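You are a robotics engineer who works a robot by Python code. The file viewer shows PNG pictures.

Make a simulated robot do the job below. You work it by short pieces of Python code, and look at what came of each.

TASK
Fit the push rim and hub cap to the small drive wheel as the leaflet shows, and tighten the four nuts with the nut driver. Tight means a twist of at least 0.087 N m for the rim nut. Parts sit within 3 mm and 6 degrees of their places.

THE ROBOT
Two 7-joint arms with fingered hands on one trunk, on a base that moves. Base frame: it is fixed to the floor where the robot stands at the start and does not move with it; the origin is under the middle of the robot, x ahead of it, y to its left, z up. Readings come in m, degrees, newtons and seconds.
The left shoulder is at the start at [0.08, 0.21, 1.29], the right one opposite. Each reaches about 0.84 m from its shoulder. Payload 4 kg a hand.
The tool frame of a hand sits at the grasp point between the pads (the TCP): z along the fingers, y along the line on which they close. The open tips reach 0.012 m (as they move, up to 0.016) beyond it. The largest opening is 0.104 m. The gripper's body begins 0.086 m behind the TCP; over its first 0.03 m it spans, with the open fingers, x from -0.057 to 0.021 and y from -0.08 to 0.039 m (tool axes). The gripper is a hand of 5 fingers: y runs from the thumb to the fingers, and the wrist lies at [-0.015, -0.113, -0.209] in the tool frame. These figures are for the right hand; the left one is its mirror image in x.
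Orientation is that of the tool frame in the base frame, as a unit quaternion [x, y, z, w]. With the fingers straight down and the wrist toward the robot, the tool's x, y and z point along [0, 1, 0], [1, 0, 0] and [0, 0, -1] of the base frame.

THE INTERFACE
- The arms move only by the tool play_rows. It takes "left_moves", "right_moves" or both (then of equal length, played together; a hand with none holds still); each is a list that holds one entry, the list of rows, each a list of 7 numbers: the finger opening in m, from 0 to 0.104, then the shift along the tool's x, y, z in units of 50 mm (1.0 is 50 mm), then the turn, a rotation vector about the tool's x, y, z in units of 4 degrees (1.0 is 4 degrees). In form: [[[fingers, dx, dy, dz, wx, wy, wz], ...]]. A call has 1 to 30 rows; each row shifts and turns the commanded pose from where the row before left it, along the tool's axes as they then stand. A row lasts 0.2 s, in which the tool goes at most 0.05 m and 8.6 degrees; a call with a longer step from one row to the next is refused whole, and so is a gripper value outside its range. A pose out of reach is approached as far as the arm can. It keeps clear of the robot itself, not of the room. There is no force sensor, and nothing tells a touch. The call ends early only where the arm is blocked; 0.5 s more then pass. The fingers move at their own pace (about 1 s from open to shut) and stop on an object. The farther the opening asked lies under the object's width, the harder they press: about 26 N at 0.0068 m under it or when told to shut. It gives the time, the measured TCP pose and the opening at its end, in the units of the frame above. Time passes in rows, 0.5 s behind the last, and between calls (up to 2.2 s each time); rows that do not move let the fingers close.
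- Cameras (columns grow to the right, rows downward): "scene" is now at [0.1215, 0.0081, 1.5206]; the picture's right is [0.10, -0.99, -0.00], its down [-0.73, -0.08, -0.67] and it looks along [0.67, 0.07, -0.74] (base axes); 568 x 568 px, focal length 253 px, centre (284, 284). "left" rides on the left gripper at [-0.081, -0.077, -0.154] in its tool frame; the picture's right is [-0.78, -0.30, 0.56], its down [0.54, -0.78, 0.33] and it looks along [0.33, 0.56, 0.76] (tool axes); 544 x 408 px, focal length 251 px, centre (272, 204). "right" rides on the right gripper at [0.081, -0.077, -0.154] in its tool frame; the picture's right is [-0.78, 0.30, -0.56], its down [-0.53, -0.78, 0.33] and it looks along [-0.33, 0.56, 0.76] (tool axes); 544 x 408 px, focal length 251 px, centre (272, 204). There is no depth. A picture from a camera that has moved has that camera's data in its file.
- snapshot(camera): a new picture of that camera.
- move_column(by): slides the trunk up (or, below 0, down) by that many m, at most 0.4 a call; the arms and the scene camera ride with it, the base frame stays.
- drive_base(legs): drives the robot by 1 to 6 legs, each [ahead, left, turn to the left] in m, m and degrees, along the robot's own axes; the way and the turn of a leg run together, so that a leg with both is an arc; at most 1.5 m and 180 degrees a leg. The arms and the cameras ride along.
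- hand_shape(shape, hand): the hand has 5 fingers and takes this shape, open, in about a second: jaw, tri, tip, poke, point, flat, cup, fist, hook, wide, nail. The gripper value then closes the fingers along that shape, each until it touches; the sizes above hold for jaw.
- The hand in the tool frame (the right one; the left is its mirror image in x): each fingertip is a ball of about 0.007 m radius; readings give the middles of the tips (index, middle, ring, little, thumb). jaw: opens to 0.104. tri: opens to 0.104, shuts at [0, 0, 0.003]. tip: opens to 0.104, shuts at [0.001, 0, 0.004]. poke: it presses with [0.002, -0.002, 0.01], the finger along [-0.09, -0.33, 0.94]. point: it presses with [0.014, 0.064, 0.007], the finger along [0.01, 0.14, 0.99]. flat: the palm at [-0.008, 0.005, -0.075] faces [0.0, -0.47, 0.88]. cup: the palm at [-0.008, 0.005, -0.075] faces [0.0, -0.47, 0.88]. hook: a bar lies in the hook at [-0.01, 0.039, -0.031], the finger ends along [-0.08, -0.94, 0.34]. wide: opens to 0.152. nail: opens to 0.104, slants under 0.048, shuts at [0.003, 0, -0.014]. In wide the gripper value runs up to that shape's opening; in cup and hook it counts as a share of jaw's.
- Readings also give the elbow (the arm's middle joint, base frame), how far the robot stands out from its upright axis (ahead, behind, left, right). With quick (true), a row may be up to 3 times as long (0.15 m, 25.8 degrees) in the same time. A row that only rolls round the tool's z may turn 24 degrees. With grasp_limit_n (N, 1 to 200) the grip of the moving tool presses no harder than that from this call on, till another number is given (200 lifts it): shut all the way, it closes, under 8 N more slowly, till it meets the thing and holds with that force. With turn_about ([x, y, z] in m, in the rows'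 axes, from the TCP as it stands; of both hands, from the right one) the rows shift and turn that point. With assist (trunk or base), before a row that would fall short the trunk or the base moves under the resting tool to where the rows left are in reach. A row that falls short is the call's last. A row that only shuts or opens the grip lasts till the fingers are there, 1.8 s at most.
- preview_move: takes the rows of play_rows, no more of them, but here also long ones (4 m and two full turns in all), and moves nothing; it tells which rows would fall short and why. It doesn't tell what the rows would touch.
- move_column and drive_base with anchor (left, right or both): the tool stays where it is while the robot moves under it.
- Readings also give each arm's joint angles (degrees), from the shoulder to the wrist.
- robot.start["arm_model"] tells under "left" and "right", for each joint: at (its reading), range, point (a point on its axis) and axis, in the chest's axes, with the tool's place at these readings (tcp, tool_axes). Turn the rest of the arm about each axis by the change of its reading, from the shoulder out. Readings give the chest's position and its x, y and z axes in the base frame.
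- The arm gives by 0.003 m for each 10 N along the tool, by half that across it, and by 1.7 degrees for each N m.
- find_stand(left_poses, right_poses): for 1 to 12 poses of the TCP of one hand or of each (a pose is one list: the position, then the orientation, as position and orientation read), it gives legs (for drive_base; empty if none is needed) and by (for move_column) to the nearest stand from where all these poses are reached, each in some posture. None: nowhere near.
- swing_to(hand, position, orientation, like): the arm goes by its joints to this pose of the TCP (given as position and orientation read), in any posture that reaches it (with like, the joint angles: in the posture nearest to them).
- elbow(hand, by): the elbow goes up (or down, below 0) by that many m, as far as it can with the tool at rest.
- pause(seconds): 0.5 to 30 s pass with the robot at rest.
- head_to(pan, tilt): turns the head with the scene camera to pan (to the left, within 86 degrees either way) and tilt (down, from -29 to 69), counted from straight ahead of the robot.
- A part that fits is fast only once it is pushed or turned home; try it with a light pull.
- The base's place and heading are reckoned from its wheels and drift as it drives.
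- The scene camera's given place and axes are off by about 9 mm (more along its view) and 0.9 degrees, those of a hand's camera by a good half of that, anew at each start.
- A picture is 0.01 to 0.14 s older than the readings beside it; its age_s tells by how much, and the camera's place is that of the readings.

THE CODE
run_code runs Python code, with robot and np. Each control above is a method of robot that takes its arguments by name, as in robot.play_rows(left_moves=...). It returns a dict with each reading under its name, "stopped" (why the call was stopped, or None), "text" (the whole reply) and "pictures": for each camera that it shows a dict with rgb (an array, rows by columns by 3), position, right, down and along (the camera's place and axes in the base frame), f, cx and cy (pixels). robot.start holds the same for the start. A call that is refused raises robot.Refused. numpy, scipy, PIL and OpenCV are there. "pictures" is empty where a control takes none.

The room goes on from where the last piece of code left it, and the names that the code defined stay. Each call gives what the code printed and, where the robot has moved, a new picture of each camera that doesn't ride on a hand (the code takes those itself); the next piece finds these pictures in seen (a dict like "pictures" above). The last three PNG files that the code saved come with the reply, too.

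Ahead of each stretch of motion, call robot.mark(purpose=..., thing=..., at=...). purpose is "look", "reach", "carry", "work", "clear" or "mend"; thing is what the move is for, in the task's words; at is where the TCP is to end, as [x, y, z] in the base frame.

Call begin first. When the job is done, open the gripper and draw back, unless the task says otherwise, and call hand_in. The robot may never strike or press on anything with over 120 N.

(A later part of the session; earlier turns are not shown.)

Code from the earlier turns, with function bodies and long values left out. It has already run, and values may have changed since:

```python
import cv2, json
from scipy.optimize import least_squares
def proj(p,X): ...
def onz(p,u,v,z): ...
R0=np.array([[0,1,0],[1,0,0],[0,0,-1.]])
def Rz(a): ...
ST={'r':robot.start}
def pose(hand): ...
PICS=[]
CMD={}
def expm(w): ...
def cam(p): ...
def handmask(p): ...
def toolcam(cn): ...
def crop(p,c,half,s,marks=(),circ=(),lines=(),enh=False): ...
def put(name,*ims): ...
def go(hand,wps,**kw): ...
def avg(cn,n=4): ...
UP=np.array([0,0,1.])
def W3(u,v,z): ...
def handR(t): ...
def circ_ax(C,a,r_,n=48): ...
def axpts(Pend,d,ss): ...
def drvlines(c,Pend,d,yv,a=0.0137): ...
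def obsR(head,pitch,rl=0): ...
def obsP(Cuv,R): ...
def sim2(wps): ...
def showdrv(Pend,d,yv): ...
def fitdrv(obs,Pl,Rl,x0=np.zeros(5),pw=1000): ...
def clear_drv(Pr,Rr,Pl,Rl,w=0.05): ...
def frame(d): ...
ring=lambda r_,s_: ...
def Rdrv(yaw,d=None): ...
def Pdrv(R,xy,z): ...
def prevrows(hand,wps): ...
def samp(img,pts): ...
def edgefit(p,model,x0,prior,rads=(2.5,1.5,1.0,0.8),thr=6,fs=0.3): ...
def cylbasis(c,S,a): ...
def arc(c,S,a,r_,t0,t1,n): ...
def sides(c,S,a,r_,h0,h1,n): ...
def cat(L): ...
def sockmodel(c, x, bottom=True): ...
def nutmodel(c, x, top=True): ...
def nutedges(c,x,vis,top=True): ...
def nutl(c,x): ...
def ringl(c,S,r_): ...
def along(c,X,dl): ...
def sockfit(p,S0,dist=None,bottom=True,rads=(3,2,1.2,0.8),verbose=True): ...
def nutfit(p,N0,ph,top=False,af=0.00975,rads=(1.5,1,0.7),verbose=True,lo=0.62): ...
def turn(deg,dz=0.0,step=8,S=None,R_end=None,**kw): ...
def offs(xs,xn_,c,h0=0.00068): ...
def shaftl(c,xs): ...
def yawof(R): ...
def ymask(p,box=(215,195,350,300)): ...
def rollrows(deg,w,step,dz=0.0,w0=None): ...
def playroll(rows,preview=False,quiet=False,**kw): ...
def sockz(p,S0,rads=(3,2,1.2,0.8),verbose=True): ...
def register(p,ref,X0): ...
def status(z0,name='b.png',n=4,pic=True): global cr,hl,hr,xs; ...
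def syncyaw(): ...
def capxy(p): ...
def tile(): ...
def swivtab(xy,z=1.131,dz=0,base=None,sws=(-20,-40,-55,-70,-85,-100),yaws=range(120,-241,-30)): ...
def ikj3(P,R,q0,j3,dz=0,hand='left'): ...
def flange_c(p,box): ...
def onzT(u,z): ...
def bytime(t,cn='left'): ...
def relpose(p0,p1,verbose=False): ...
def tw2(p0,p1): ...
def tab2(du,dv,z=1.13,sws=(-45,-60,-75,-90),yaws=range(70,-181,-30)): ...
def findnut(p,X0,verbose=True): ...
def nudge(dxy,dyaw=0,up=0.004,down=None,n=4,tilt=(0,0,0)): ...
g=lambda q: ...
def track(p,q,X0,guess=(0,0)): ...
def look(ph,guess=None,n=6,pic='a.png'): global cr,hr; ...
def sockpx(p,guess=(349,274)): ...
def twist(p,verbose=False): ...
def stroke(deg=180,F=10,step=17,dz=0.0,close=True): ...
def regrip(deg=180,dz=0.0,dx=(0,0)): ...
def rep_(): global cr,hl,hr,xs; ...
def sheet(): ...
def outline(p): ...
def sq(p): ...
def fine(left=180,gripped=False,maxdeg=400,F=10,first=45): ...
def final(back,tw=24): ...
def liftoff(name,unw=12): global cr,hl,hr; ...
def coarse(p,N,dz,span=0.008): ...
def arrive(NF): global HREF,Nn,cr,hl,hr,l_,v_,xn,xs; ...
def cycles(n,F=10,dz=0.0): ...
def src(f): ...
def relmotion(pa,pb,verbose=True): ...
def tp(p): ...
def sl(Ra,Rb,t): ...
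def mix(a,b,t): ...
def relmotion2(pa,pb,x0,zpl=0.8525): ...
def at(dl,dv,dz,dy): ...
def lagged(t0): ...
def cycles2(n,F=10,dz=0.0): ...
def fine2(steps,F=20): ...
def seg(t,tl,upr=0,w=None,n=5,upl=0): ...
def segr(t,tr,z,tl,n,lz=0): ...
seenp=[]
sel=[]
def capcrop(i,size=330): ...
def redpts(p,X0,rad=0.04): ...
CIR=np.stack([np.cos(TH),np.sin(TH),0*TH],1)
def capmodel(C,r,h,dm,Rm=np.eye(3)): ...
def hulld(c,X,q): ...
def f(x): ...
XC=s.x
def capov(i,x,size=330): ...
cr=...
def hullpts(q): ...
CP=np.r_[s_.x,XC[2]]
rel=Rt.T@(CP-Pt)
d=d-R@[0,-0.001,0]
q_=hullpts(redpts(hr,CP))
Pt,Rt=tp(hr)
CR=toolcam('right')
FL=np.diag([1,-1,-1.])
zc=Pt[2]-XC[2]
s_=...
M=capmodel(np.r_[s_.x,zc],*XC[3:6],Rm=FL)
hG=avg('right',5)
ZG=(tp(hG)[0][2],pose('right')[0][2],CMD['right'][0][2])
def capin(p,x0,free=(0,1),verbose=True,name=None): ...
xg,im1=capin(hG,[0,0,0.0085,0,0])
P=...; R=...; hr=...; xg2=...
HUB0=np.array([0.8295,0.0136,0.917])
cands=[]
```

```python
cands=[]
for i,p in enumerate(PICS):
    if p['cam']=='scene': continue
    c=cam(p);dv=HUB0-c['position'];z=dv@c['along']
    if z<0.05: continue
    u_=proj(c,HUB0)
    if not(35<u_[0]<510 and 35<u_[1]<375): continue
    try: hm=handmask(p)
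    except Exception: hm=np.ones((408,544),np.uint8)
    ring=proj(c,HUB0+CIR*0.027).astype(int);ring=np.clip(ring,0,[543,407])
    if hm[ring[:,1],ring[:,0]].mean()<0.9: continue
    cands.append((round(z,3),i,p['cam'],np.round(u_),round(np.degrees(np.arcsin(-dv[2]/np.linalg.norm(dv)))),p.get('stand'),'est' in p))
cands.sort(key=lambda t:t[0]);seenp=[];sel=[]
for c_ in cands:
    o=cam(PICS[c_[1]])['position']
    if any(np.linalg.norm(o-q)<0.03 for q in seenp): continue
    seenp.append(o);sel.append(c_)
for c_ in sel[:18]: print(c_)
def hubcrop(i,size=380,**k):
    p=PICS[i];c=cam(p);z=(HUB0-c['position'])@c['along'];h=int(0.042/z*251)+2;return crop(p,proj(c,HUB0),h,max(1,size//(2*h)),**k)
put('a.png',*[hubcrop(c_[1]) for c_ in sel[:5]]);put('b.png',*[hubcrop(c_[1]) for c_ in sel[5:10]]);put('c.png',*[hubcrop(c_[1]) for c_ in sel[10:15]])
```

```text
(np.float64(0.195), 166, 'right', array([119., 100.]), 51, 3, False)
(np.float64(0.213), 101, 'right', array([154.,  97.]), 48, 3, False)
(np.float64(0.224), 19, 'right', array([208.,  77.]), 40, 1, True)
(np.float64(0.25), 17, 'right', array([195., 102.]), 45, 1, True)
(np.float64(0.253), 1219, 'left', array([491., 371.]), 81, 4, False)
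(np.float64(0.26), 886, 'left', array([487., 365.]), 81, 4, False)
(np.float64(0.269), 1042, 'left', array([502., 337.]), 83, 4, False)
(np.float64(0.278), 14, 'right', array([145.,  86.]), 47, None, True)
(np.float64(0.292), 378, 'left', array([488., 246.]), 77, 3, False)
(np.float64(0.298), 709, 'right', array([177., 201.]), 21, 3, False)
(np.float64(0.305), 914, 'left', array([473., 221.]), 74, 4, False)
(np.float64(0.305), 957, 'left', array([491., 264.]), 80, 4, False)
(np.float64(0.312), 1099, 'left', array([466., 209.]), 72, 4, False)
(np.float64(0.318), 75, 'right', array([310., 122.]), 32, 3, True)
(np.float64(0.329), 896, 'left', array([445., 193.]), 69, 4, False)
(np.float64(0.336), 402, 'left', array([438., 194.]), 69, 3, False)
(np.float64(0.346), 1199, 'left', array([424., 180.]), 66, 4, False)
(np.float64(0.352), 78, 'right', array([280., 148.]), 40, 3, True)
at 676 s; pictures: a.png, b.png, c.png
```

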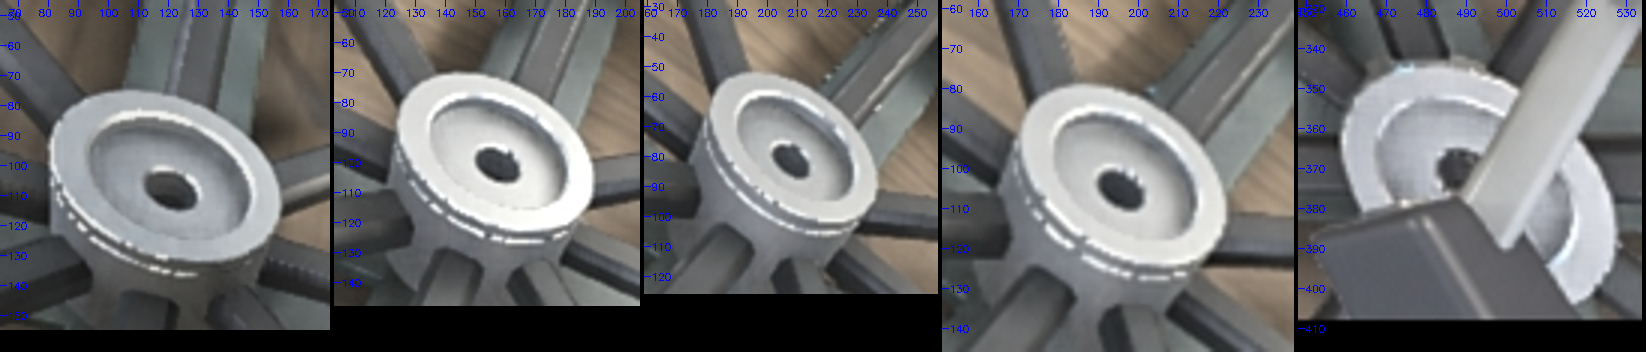

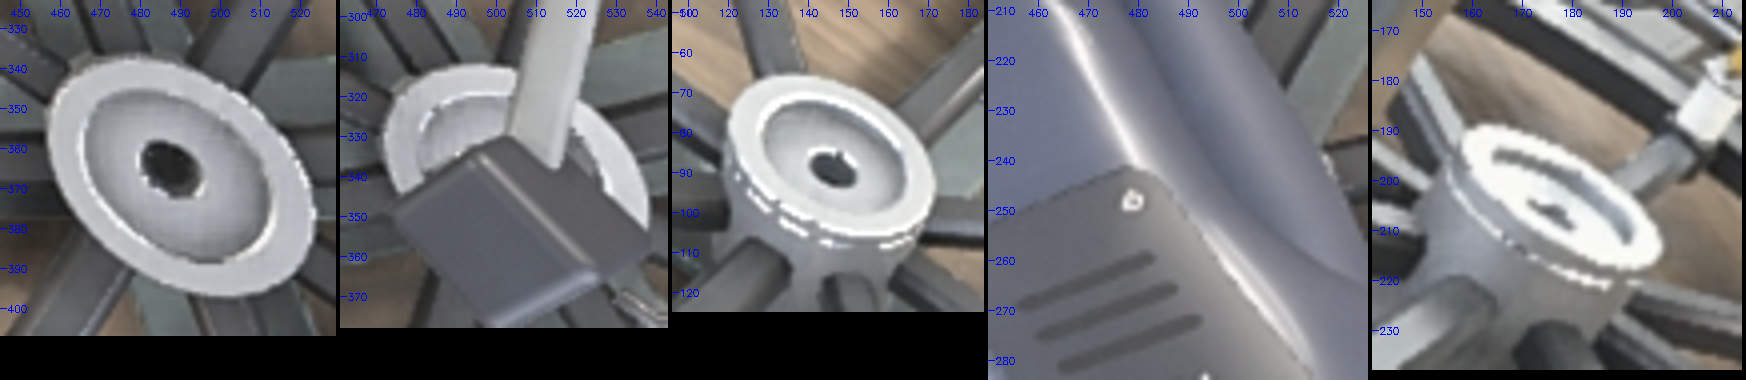

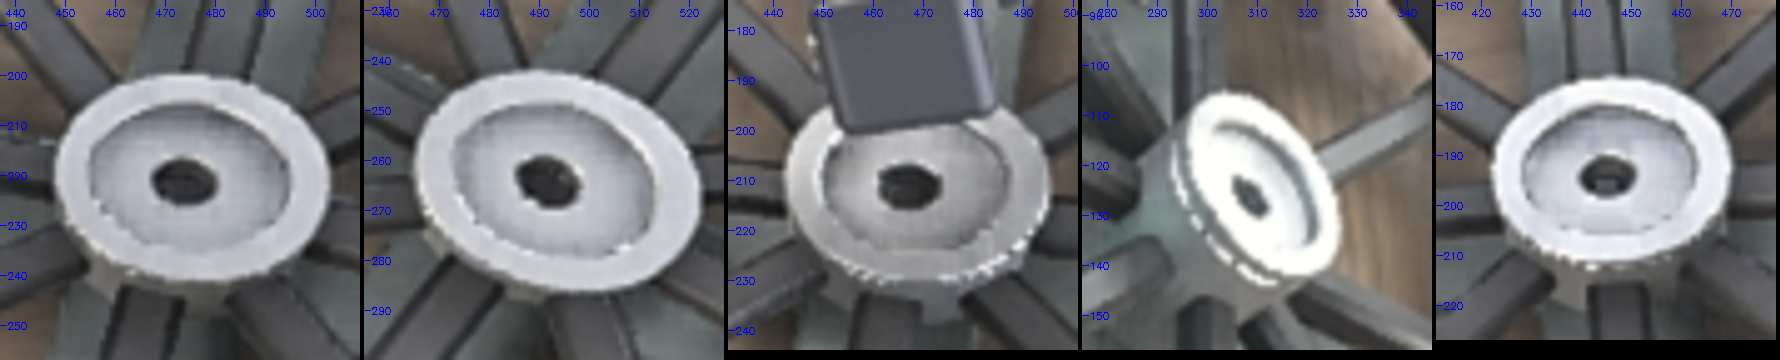

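```python
def ringpts(p,c,C,r,rad=2.0,sign=1,n=48,keep=None):
    "edge points near the circle; sign +1: bright inside"
    th=np.linspace(0,2*np.pi,n,endpoint=False);E=np.stack([np.cos(th),np.sin(th),0*th],1);a=proj(c,C+E*r);T=np.roll(a,-1,0)-np.roll(a,1,0);N=np.stack([T[:,1],-T[:,0]],1);N/=np.linalg.norm(N,axis=1)[:,None]
    N*=np.sign(((a-a.mean(0))*N).sum(1))[:,None];g=cv2.GaussianBlur(p['rgb'].astype(np.float32),(0,0),0.5);ts=np.arange(-rad,rad+.01,0.1)
    G=np.array([(samp(g,a+N*(t-0.5))-samp(g,a+N*(t+0.5)))[:,1:].mean(-1) for t in ts]);G=G*sign if sign else abs(G)
    k=G.argmax(0);ok=(G.max(0)>8)&(k>0)&(k<len(ts)-1)
    if keep is not None: ok&=keep(a)
    return (a+N*ts[k][:,None])[ok]
def ringres(c,C,r,q):
    X=np.array([onz(c,*a,C[2]) for a in q]);return (np.linalg.norm((X-C)[:,:2],axis=1)-r)*251/np.linalg.norm(C-c['position'])
ids=[166,101,19,17,14,75,78,886,914,957,896];D={}
for i in ids:
    p=PICS[i];c=cam(p);C=HUB0.copy();r1=0.025
    for rad in(4,2.5,1.5):
        q=ringpts(p,c,C,r1,rad);s=least_squares(lambda x:ringres(c,np.r_[x[:2],C[2]],x[2],q),np.r_[C[:2],r1],loss='cauchy',f_scale=0.3,x_scale=1e-3);C[:2]=s.x[:2];r1=s.x[2]
    q2=ringpts(p,c,C,0.018,2,sign=-1);s2=least_squares(lambda x:ringres(c,C,x[0],q2),[0.018],loss='cauchy',f_scale=0.3,x_scale=1e-3)
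    d=0.005;r3=0.005
    for rad in(3,1.5):
        q3=ringpts(p,c,C-UP*d,r3,rad,sign=-1,n=24);s3=least_squares(lambda x:np.r_[ringres(c,C-UP*x[0],x[1],q3),(x[0]-0.005)*30],[d,r3],loss='cauchy',f_scale=0.3,x_scale=1e-3);d,r3=s3.x
    D[i]=q;print(i,p['cam'],'est' in p,np.round(C,4),'r1 %.2f r2 %.2f depth %.1f r3 %.1f'%(r1*1e3,s2.x[0]*1e3,d*1e3,r3*1e3),len(q))
for grp in([19,17,14,75,78],[886,914,957,896]):
    s=least_squares(lambda x:np.concatenate([ringres(cam(PICS[i]),x[:3],x[3],D[i]) for i in grp]),np.r_[HUB0,0.025],loss='cauchy',f_scale=0.5,x_scale=1e-3);print(s.x,np.median(abs(s.fun)))
```

```text
166 right False [0.8325 0.0124 0.917 ] r1 25.85 r2 17.93 depth 6.5 r3 6.1 48
101 right False [0.8327 0.0112 0.917 ] r1 25.98 r2 18.25 depth 6.2 r3 6.1 48
19 right True [0.8323 0.0129 0.917 ] r1 26.16 r2 18.07 depth 6.2 r3 5.9 48
17 right True [0.8323 0.0129 0.917 ] r1 26.14 r2 18.36 depth 6.4 r3 5.8 47
14 right True [0.8324 0.0129 0.917 ] r1 26.09 r2 18.19 depth 6.2 r3 5.8 48
75 right True [0.8326 0.0125 0.917 ] r1 26.30 r2 17.05 depth 6.3 r3 5.7 48
78 right True [0.8326 0.0123 0.917 ] r1 26.22 r2 18.19 depth 6.1 r3 6.0 48
886 left False [0.8285 0.0145 0.917 ] r1 26.16 r2 18.44 depth 5.8 r3 6.1 48
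914 left False [0.8283 0.0143 0.917 ] r1 26.06 r2 18.80 depth 6.2 r3 6.1 48
957 left False [0.8278 0.0141 0.917 ] r1 26.17 r2 18.39 depth 6.5 r3 6.1 48
896 left False [0.8284 0.0136 0.917 ] r1 25.95 r2 18.93 depth 6.6 r3 6.0 48
[0.8329 0.0131 0.9164 0.0262] 0.20291939312027768
[0.8285 0.0142 0.9182 0.026 ] 0.17143852845235516
at 676 s; pictures: none, as the robot has not moved
```

```python
HUB=np.array([0.8288,0.014,0.917]);offR=np.array([-0.001,-0.0062,0.003]);CT=np.array([-0.0012,0.0008,0.0075])
P,R=CMD['right'];Rh=Rz(3)@R0;Ph=HUB+UP*0.036-Rh@CT-offR
def w_(t,z,y,n): q=mix(P,Ph,t);q[2]=z;return dict(P=q,R=Rz(y)@R0,n=n)
wps=[w_(0.06,0.95,-66,2),w_(0.25,0.988,-52,4),w_(0.6,0.995,-27,5),w_(0.92,0.98,-3,5),dict(P=Ph,R=Rh,n=4)]
r=go('right',wps,preview=True)
if 'every row' in r['text']:
    robot.mark(purpose='carry',thing='hub cap',at=[float(a) for a in HUB+UP*0.0075])
    go('right',wps)
    hr=avg('right',6);cr=cam(hr);xg3,im=capin(hr,xg2)
    put('a.png',crop(hr,(262,255),(70,60),8,lines=[proj(cr,HUB+CIR*r_) for r_ in(0.026,0.0182)]));print(ST['r']['right_fingertips'])
```

```text
20 every row is in reach
right fingertips at the last pose, as now bent (base frame): [[0.855, 0.026, 0.956], [0.856, 0.007, 0.956], [0.824, -0.01, 1.025], [0.823, -0.022, 1.031], [0.799, 0.014, 0.957]]
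right t 681.0 P [0.8276 0.0158 0.9586] rpy [-0.25 -0.24  3.08] w 0.0395 q [57.3, -15.9, -101.0, 83.1, -48.4, -66.8, 63.3]
   read-cmd mm [-1.3 -5.6  1.1] deg [-0.24 -0.25  0.08]
cap in tool [-1.47  1.54  8.5 ] tilt [0. 0.] res 0.59
[[0.0088, 0.0277, 0.0036], [-0.0089, 0.0295, 0.0039], [-0.0246, -0.0038, -0.066], [-0.037, -0.0058, -0.0718], [0.0003, -0.0295, 0.0035]]
at 681 s; pictures: scene, a.png
```

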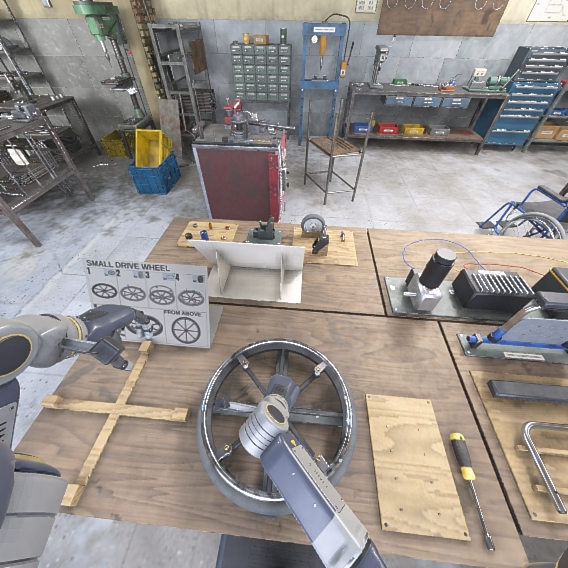

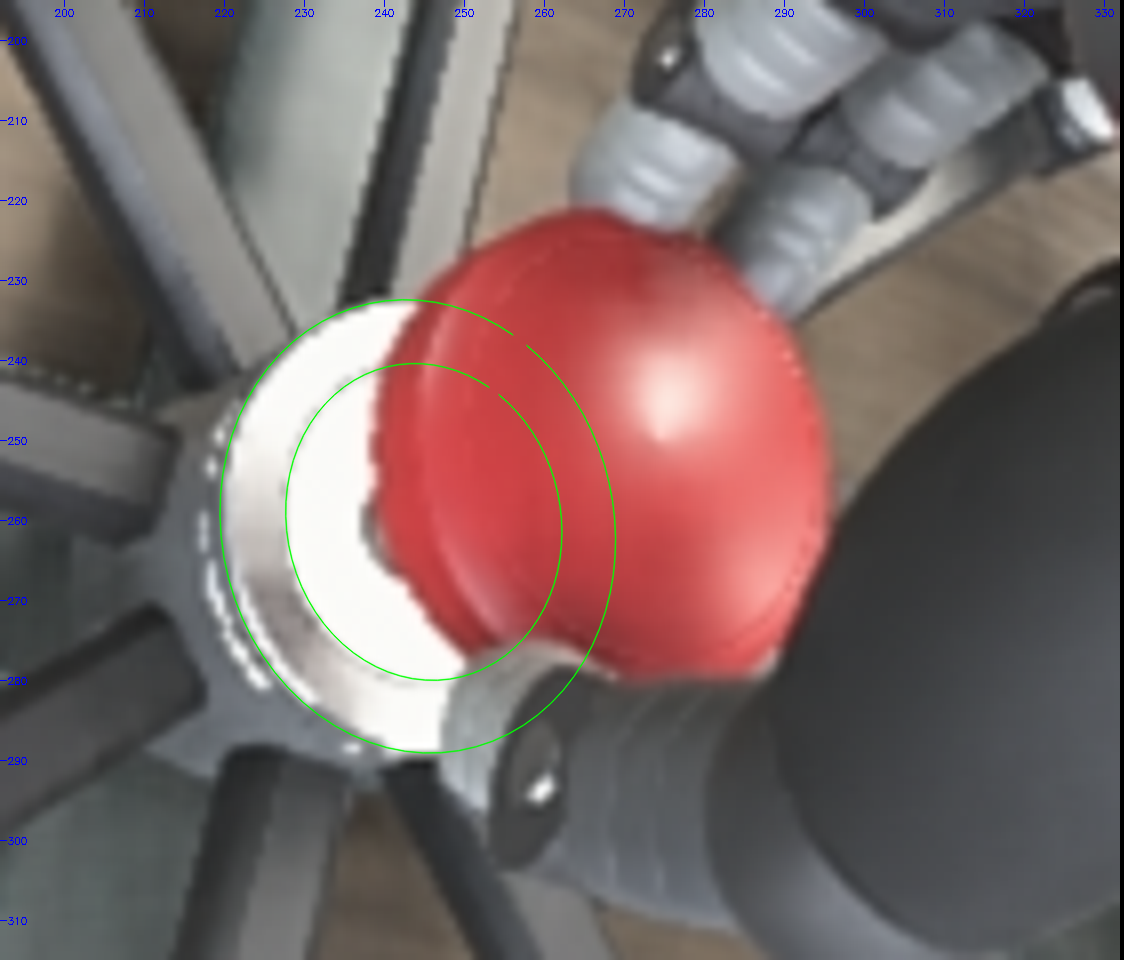

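```python
def hubfit(p,C,rads=(2,1.2,1.0),verbose=True):
    c=cam(p);C=C.copy();im=p['rgb'].astype(float);red=cv2.dilate((im[...,0]>1.45*im[...,1]+10).astype(np.uint8),np.ones((3,3),np.uint8))
    keep=lambda a:(red[a[:,1].astype(int),a[:,0].astype(int)]==0)&(a[:,0]<246)
    for rad in rads:
        q=ringpts(p,c,C,0.026,rad,n=96,keep=keep);s=least_squares(lambda x:ringres(c,np.r_[x,C[2]],0.026,q),C[:2],loss='cauchy',f_scale=0.3,x_scale=1e-3);C[:2]=s.x
    if verbose: print('hub',np.round(C,4),len(q),'res %.2f'%np.median(abs(s.fun)))
    return C,q
Ch,q=hubfit(hr,HUB);Pt,Rt=tp(hr);print(Pt,pose('right')[0],CMD['right'][0]+offR,ST['r']['right_elbow'])
zT=np.mean([Pt[2],pose('right')[0][2],CMD['right'][0][2]+offR[2]]);o=cr['position'];Ch2=o+(Ch-o)*(o[2]-0.917+zT-Pt[2])/(o[2]-0.917)
capW=Pt+Rt@np.array([-0.0012,0.001,0.0075]);d=Ch2-capW;print('move',d*1e3)
P,R=CMD['right'];H1=hr
go('right',[dict(P=P+d*[1,1,0.55],n=3),dict(P=P+d+UP*0.0075,n=3)])
hr=avg('right',6);cr=cam(hr);Pt,Rt=tp(hr);Ch,q=hubfit(hr,HUB);xg3,im=capin(hr,xg2);print('hub in tool',Rt.T@(Ch-Pt)*1e3,Pt,pose('right')[0])
put('a.png',crop(hr,(258,255),(45,45),10,circ=[(a,0.1) for a in q]),crop(hr,(258,255),(45,45),10,lines=[proj(cr,Ch+CIR*0.026)]))
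```

```text
hub [0.8288 0.0135 0.917 ] 43 res 0.18
[0.8274 0.0154 0.9597] [0.8276 0.0158 0.9586] [0.8279 0.0152 0.9605] [0.5518, -0.2598, 1.1682]
move [  0.2667  -0.6449 -35.1227]
right t 682.9 P [0.8292 0.0164 0.9317] rpy [-0.25 -0.24  3.08] w 0.0395 q [58.1, -15.6, -100.6, 77.9, -49.7, -62.5, 66.6]
   read-cmd mm [-0.  -4.3  1.8] deg [-0.24 -0.25  0.08]
hub [0.8291 0.014  0.917 ] 29 res 0.14
cap in tool [-0.66  0.77  8.5 ] tilt [0. 0.] res 0.67
hub in tool [-1.374   0.8251 15.3095] [0.8281 0.0153 0.9323] [0.8292 0.0164 0.9317]
at 683 s; pictures: scene, a.png
```

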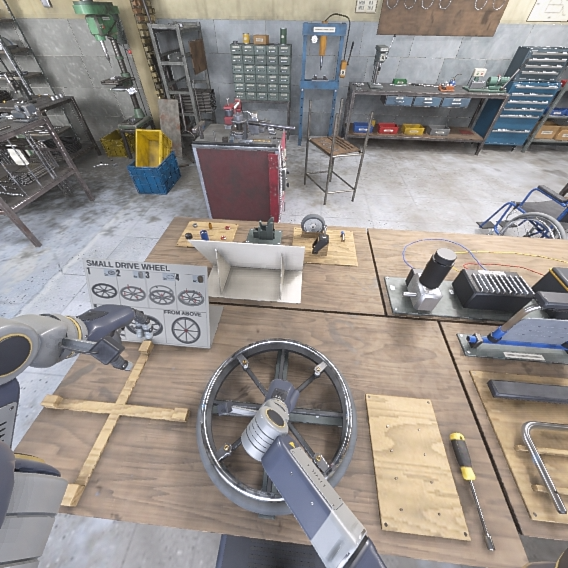

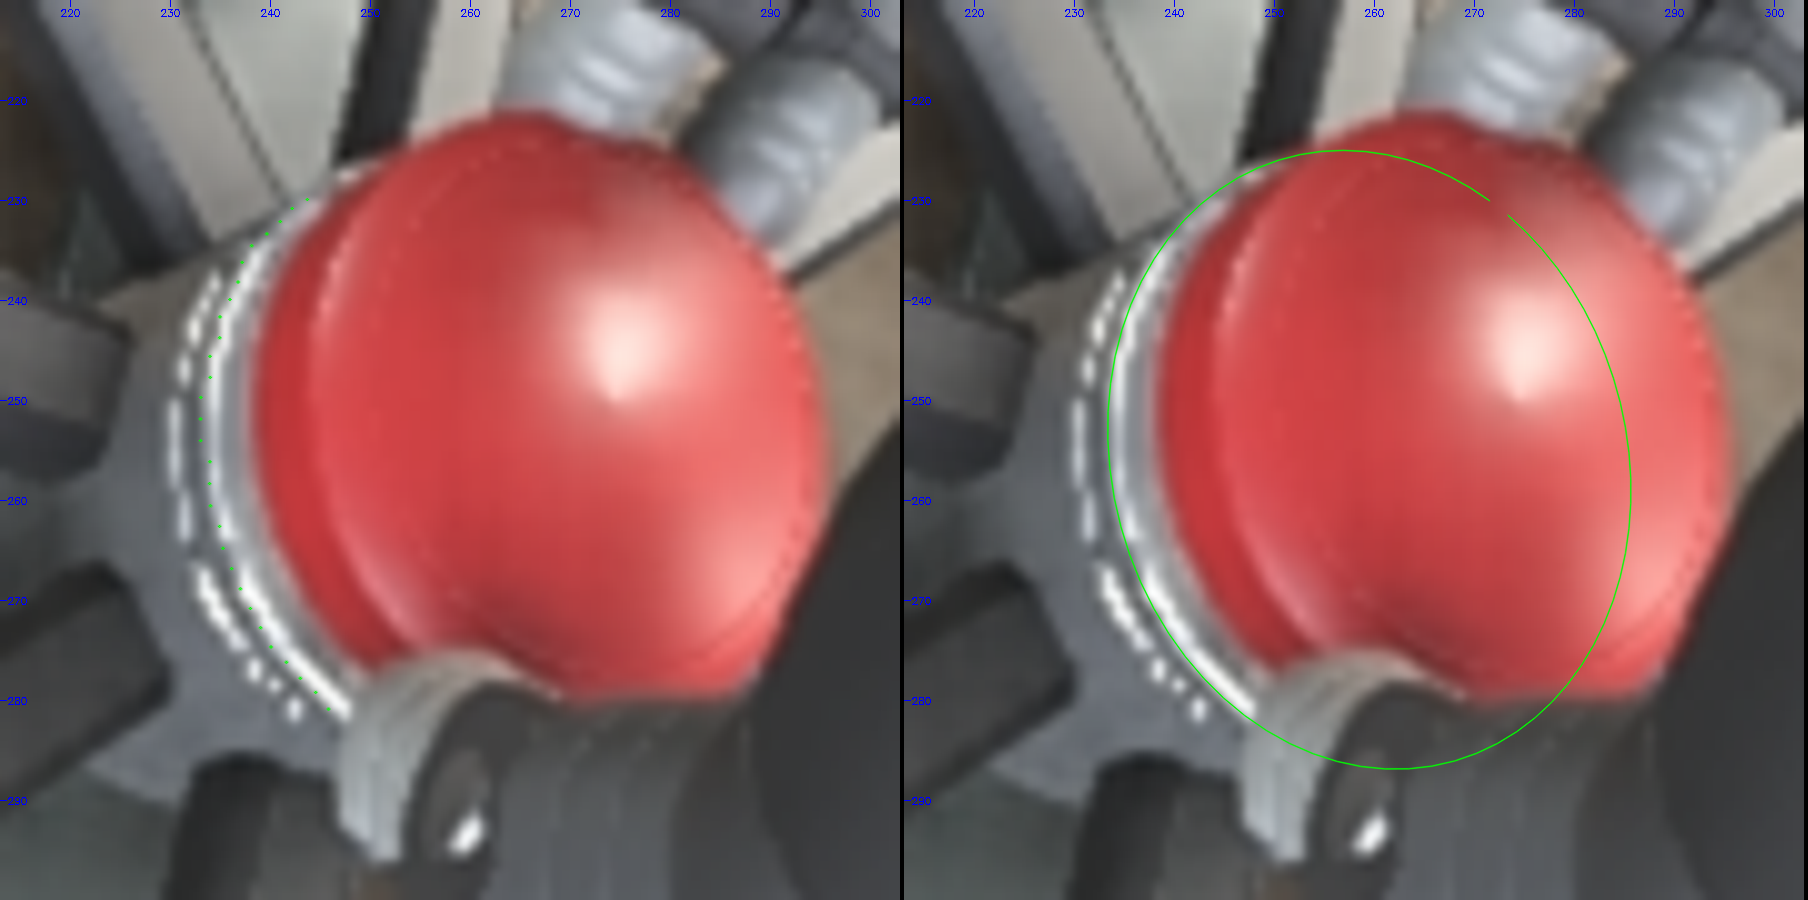

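```python
robot.mark(purpose='work',thing='hub cap',at=[0.829,0.016,0.9245])
P,R=CMD['right'];H2=hr;Z2=P[2]
go('right',[dict(P=P-UP*0.004,n=2),dict(P=P-UP*0.0095,n=4)])
hr=avg('right',6);cr=cam(hr);Pt,Rt=tp(hr);xg3,im=capin(hr,xg2);print(Pt,pose('right')[0],ST['r']['right_fingertips'])
x=relmotion2(H2,hr,[0,0,-0.007,0,0,0])
put('a.png',crop(H2,(258,255),(45,45),10),crop(hr,(258,255),(45,45),10))
```

```text
right t 684.4 P [0.8277 0.0149 0.9255] rpy [-0.02 -0.65  3.16] w 0.0347 q [58.4, -14.6, -101.7, 76.7, -49.8, -61.9, 68.4]
   read-cmd mm [-1.5 -5.8  5.1] deg [ 0.02 -0.65  0.16]
cap in tool [-0.85  0.92  8.5 ] tilt [0. 0.] res 0.44
[0.8282 0.0147 0.925 ] [0.8277 0.0149 0.9255] [[0.0092, 0.0251, 0.0038], [-0.0094, 0.0248, 0.0024], [-0.0265, -0.0047, -0.0667], [-0.036, -0.0056, -0.071], [0.0011, -0.027, 0.0027]]
n 59 moved mm [ 0.41 -0.77 -6.14] deg [ 0.045 -0.385  0.085] res 0.137
at 684 s; pictures: scene, a.png
```

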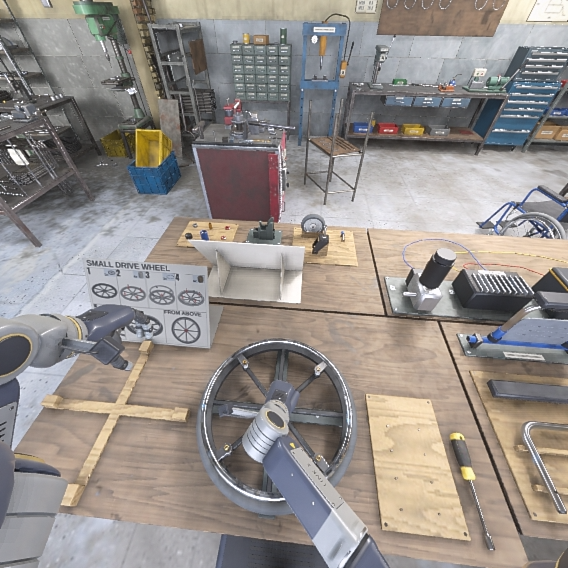

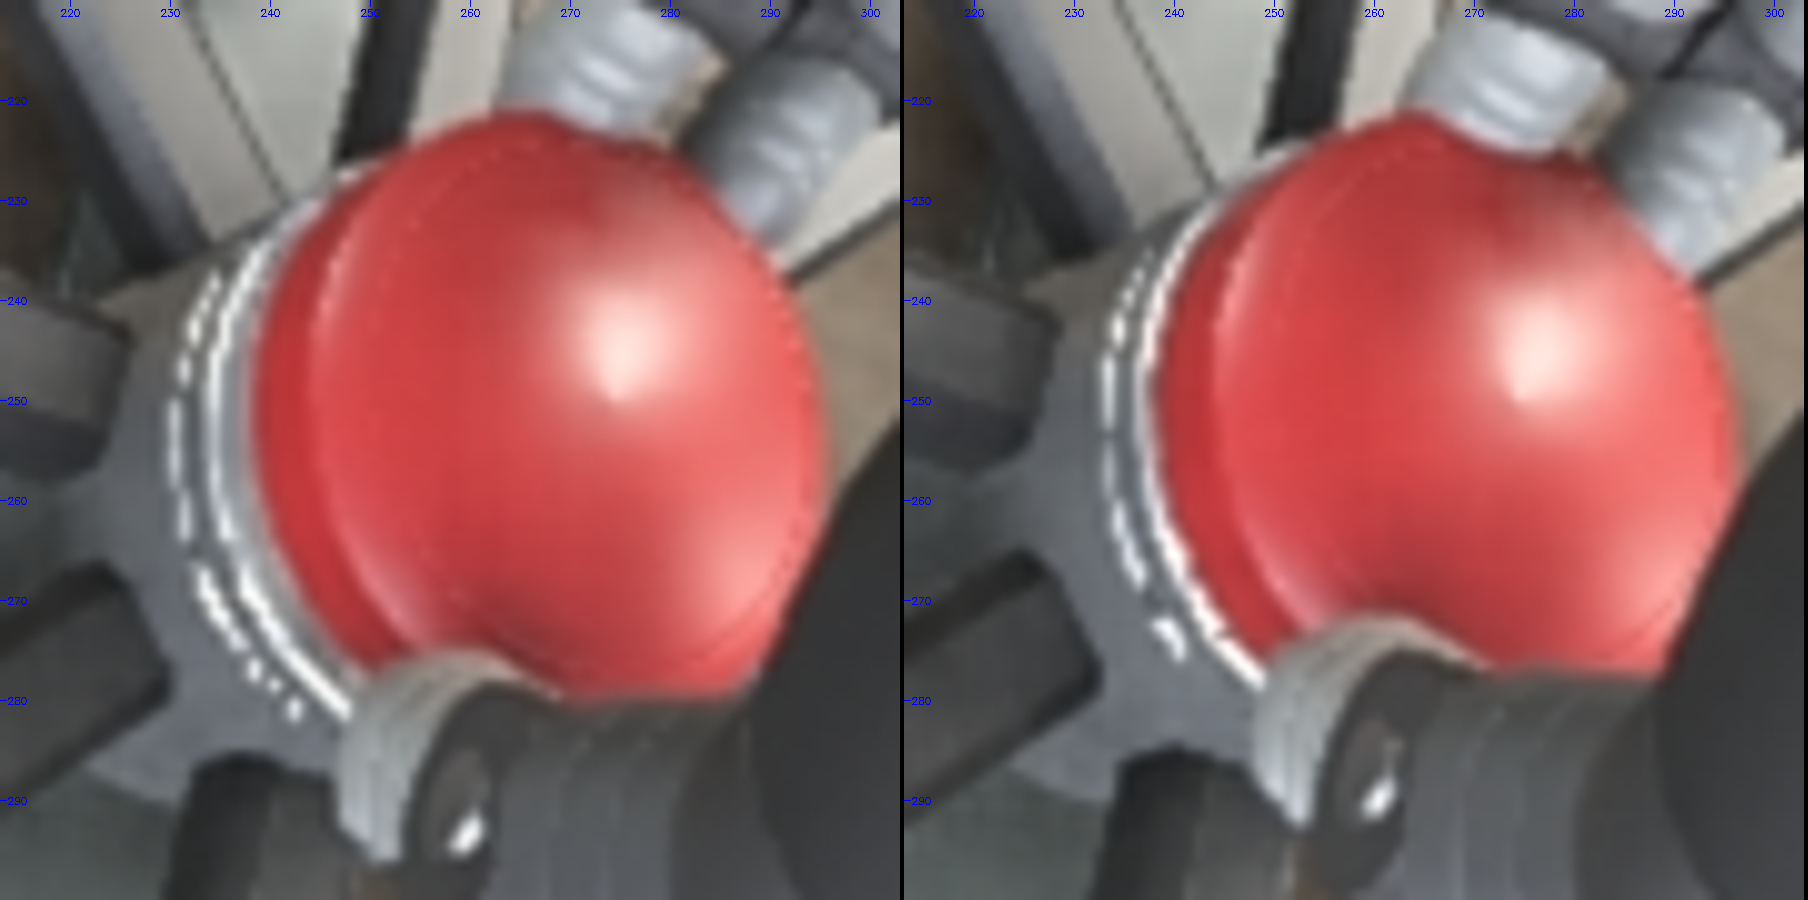

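```python
P,R=CMD['right'];H3=hr
go('right',[dict(P=P-UP*0.0045,n=4)])
hr=avg('right',6);cr=cam(hr);Pt,Rt=tp(hr);xg3,im=capin(hr,xg2);print(Pt,pose('right')[0],ST['r']['right_fingertips'])
x=relmotion2(H3,hr,[0,0,-0.001,0,0,0])
put('a.png',crop(H3,(258,255),(45,45),10),crop(hr,(258,255),(45,45),10))
```

```text
right t 685.6 P [0.8292 0.0147 0.9255] rpy [-0.11 -1.05  3.08] w 0.0347 q [58.9, -14.9, -101.9, 76.1, -50.6, -61.5, 68.7]
   read-cmd mm [-0.  -6.   9.6] deg [-0.05 -1.05  0.08]
cap in tool [-1.33  0.85  8.5 ] tilt [0. 0.] res 0.42
[0.8294 0.0141 0.9253] [0.8292 0.0147 0.9255] [[0.0075, 0.0246, 0.0038], [-0.0094, 0.0248, 0.0024], [-0.0265, -0.0047, -0.0667], [-0.036, -0.0056, -0.071], [-0.0004, -0.026, 0.0032]]
n 56 moved mm [ 0.59  0.11 -0.67] deg [ 0.014 -0.382 -0.032] res 0.123
at 686 s; pictures: scene, a.png
```

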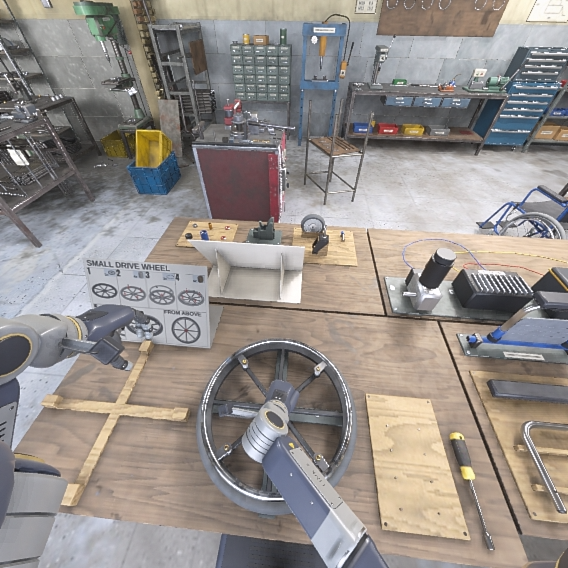

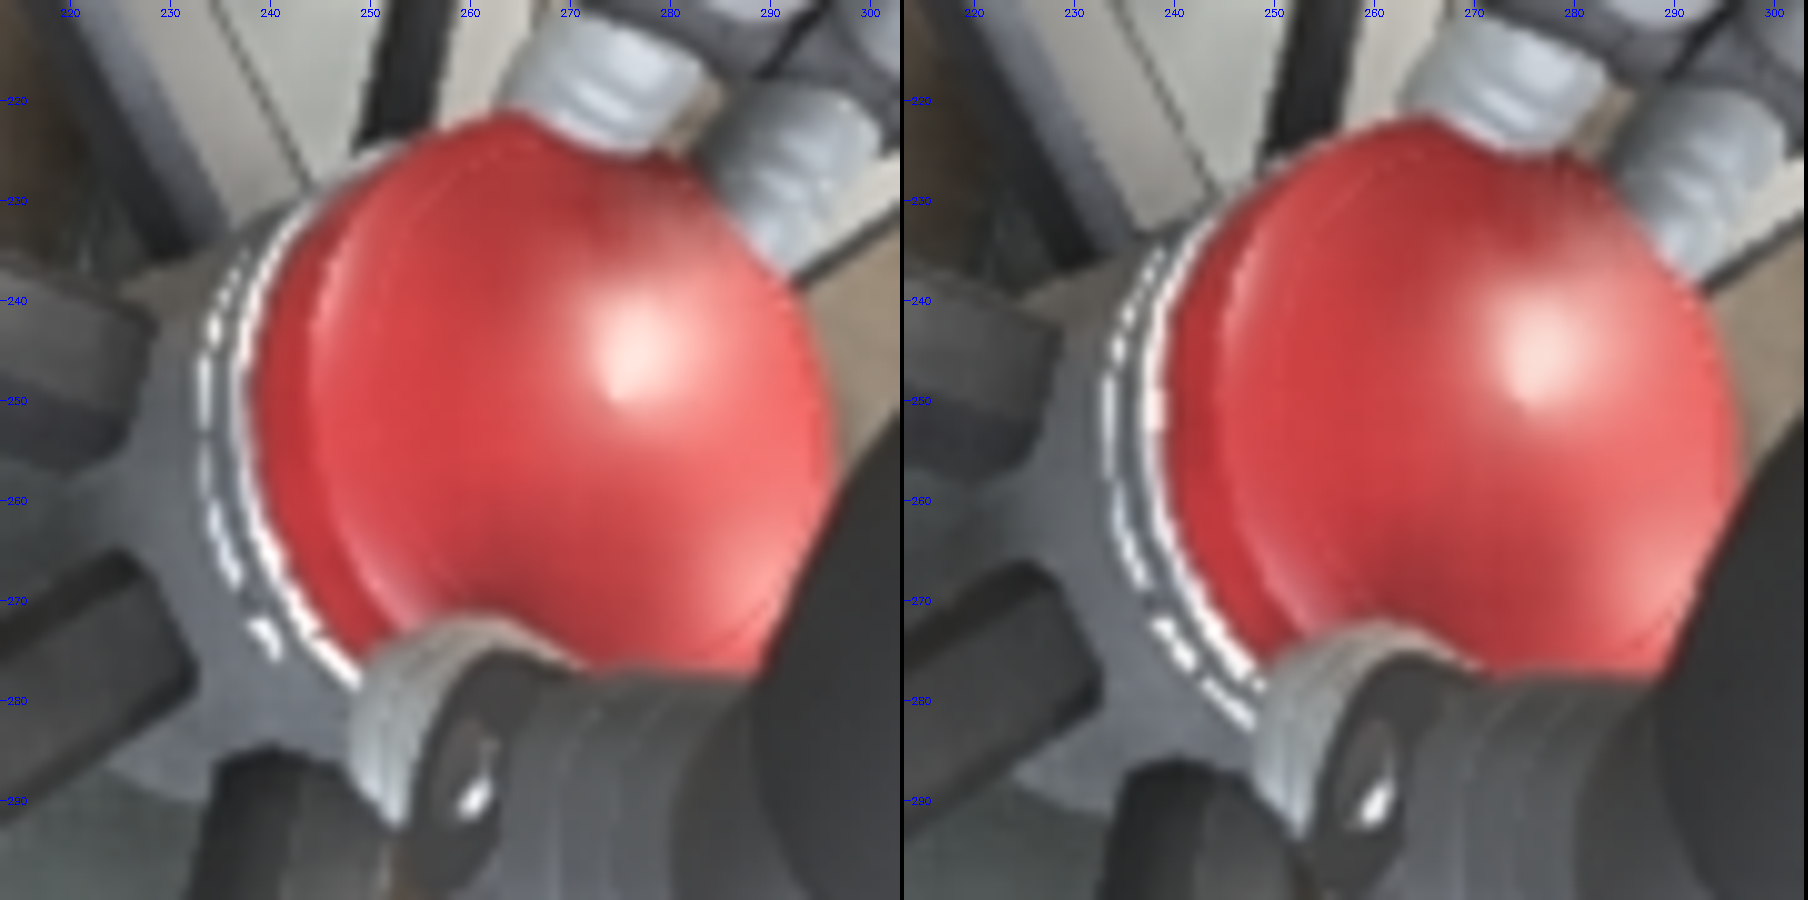

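```python
P,R=CMD['right'];H4=hr
go('right',[dict(P=P+UP*0.0062,n=2),dict(P=P+UP*0.0098,n=3)])
hr=avg('right',6);cr=cam(hr);Pt,Rt=tp(hr);xg3,im=capin(hr,xg2);print(Pt,pose('right')[0],ST['r']['right_fingertips'])
x=relmotion2(H4,hr,[0,0,0.001,0,0.01,0]);x=relmotion2(H2,hr,[0,0,-0.005,0,0.0,0]);print('commanded, from the hover: %.1f mm'%((CMD['right'][0][2]-Z2)*1e3))
put('a.png',crop(H4,(258,255),(45,45),10),crop(hr,(258,255),(45,45),10))
```

```text
right t 686.9 P [0.8285 0.0163 0.9292] rpy [-0.09 -0.24  3.08] w 0.0339 q [58.5, -15.0, -101.4, 77.3, -49.4, -62.4, 67.3]
   read-cmd mm [-0.7 -4.4  3.5] deg [-0.07 -0.25  0.08]
cap in tool [-1.5   0.96  8.5 ] tilt [0. 0.] res 0.39
[0.8278 0.0141 0.9295] [0.8285 0.0163 0.9292] [[0.0092, 0.0248, 0.0041], [-0.009, 0.0259, 0.0042], [-0.0265, -0.0047, -0.0667], [-0.036, -0.0056, -0.071], [-0.0014, -0.0258, 0.0028]]
n 65 moved mm [-0.6  -0.02  3.12] deg [-0.047  0.775 -0.064] res 0.142
n 59 moved mm [ 0.29 -0.44 -3.4 ] deg [-0.051  0.038 -0.025] res 0.155
commanded, from the hover: -4.2 mm
at 687 s; pictures: scene, a.png
```

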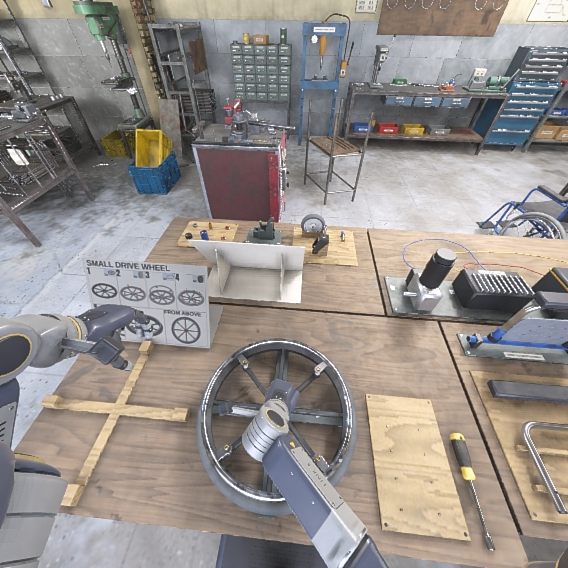

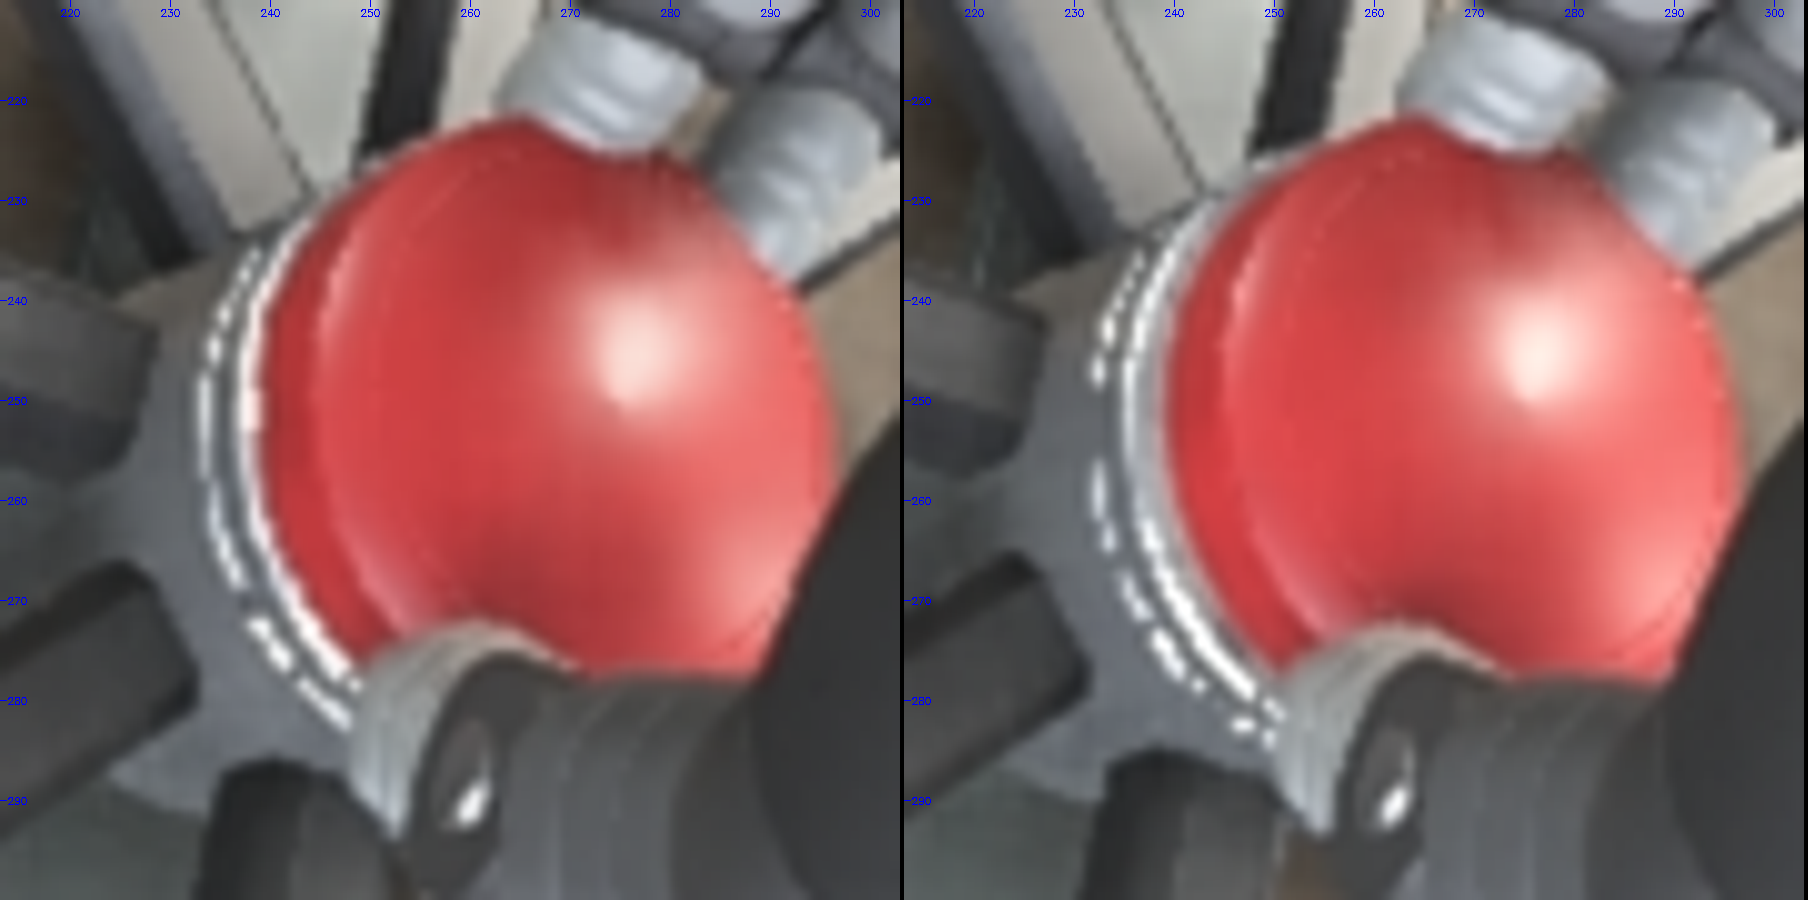

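```python
P,R=CMD['right']
go('right',[dict(P=P-UP*0.0022,n=2),dict(w=0.066,n=1)])
h5=avg('right',5);P,R=CMD['right']
go('right',[dict(P=P+UP*0.014,n=2),dict(P=P+UP*0.024,w=0.045,n=2),dict(w=0.0,n=1)],grasp_limit_n=20)
hr=avg('right',6);cr=cam(hr);Pt,Rt=tp(hr);H6=hr;print(Pt,pose('right')[0],ST['r']['right_fingertips'])
put('a.png',crop(h5,(258,255),(45,45),10),crop(hr,(248,258),(45,45),10))
```

```text
right t 688.6 P [0.8279 0.0147 0.9261] rpy [-0.09 -0.24  3.08] w 0.066 q [58.7, -15.0, -101.4, 76.8, -49.6, -61.9, 67.6]
   read-cmd mm [-1.3 -6.   2.6] deg [-0.07 -0.25  0.08]
right t 691.8 P [0.8292 0.015  0.9496] rpy [-0.09 -0.24  3.08] w 0.0 q [57.1, -15.4, -100.6, 81.5, -48.6, -65.4, 64.6]
   read-cmd mm [-0.  -5.7  2.1] deg [-0.07 -0.25  0.08]
[0.8278 0.0123 0.9501] [0.8292 0.015  0.9496] [[0.0089, 0.0034, 0.0034], [-0.0094, 0.0037, 0.003], [-0.0256, -0.0076, -0.0574], [-0.0361, -0.0085, -0.0631], [0.0005, -0.0042, 0.0029]]
at 692 s; pictures: scene, a.png
```

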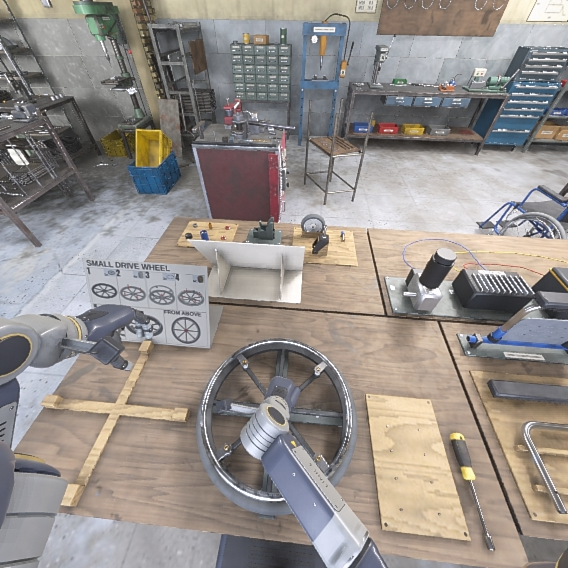

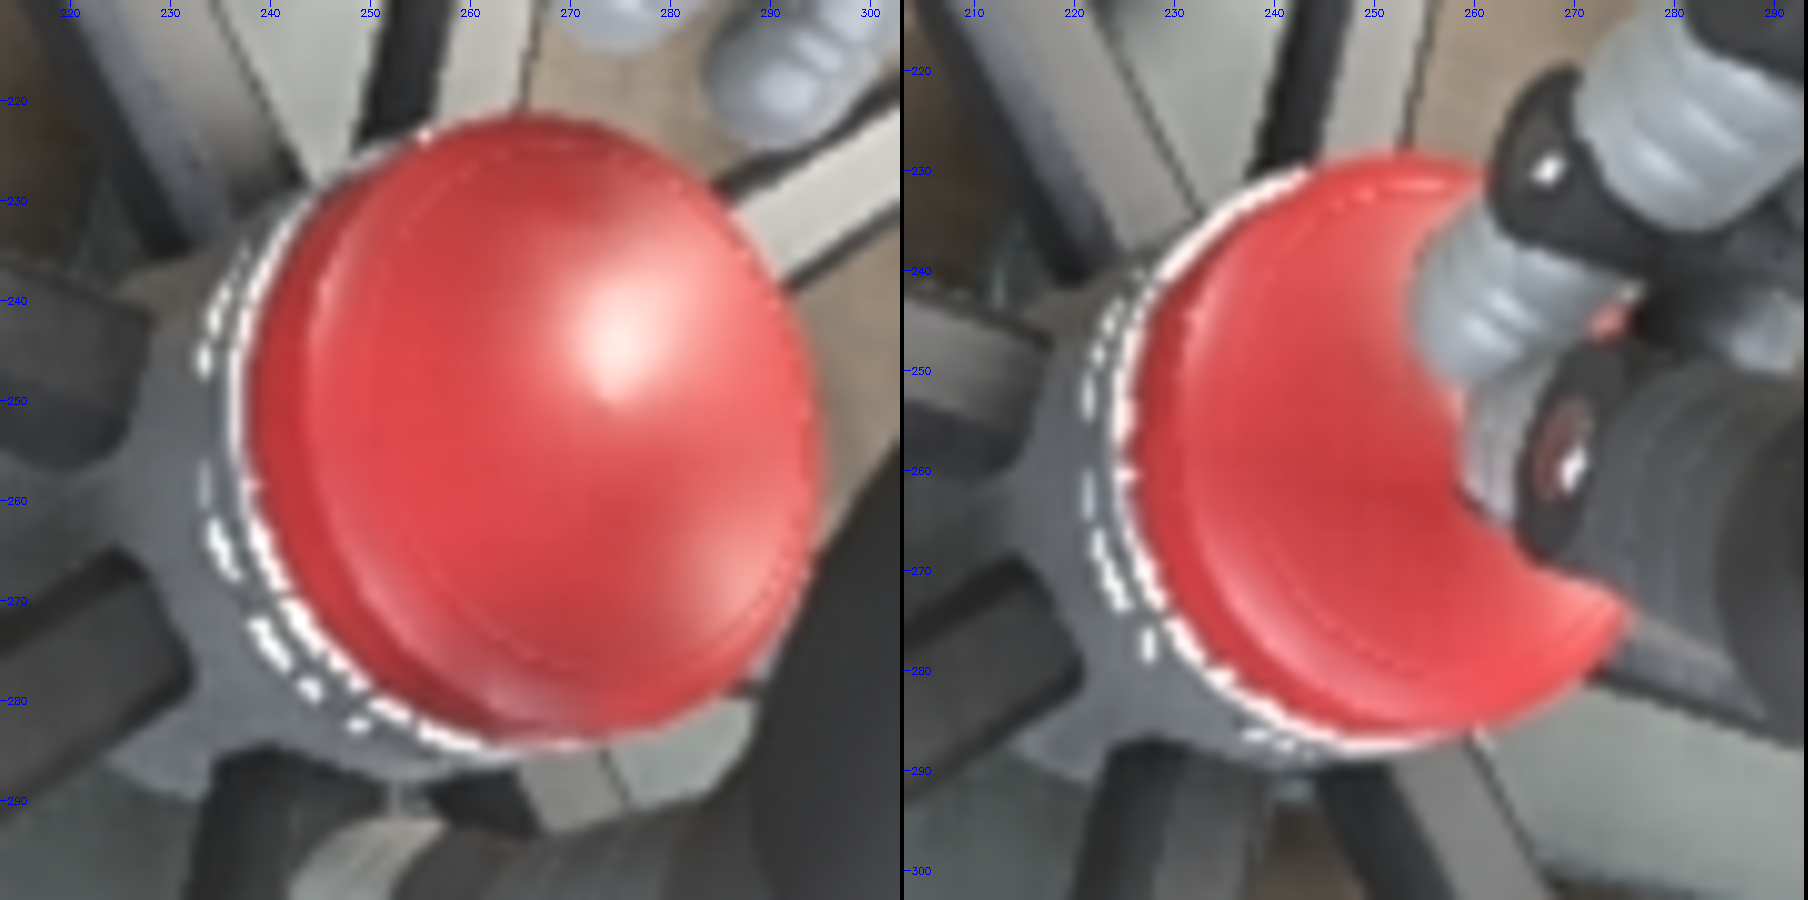

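```python
P,R=CMD['right'];Z6=P[2]
robot.mark(purpose='work',thing='hub cap',at=[0.829,0.015,0.938])
go('right',[dict(P=P-UP*0.009,n=2),dict(P=P-UP*0.021,n=5)])
hr=avg('right',6);cr=cam(hr);Pt,Rt=tp(hr);H7=hr;print(Pt,pose('right')[0],ST['r']['right_fingertips'])
x=relmotion2(H6,hr,[0,0,-0.011,0,-0.015,0]);print('press about %.0f N'%((x[2]+0.021)/0.0003))
put('a.png',crop(H6,(248,258),(45,45),10),crop(hr,(254,256),(45,45),10))
```

```text
right t 693.5 P [0.8296 0.0153 0.9392] rpy [ 0.46 -0.98  2.83] w 0.0 q [57.3, -15.2, -100.3, 79.0, -49.6, -62.8, 66.8]
   read-cmd mm [ 0.4 -5.4 12.7] deg [ 0.51 -0.96 -0.16]
[0.8286 0.0138 0.9386] [0.8296 0.0153 0.9392] [[0.0108, -0.0015, 0.0033], [-0.0102, 0.0009, 0.0018], [-0.0248, -0.0053, -0.0649], [-0.0368, -0.0063, -0.0703], [0.0007, 0.0002, 0.0011]]
n 56 moved mm [  1.33   0.69 -11.11] deg [ 0.65  -0.643 -0.094] res 0.139
press about 33 N
at 694 s; pictures: scene, a.png
```

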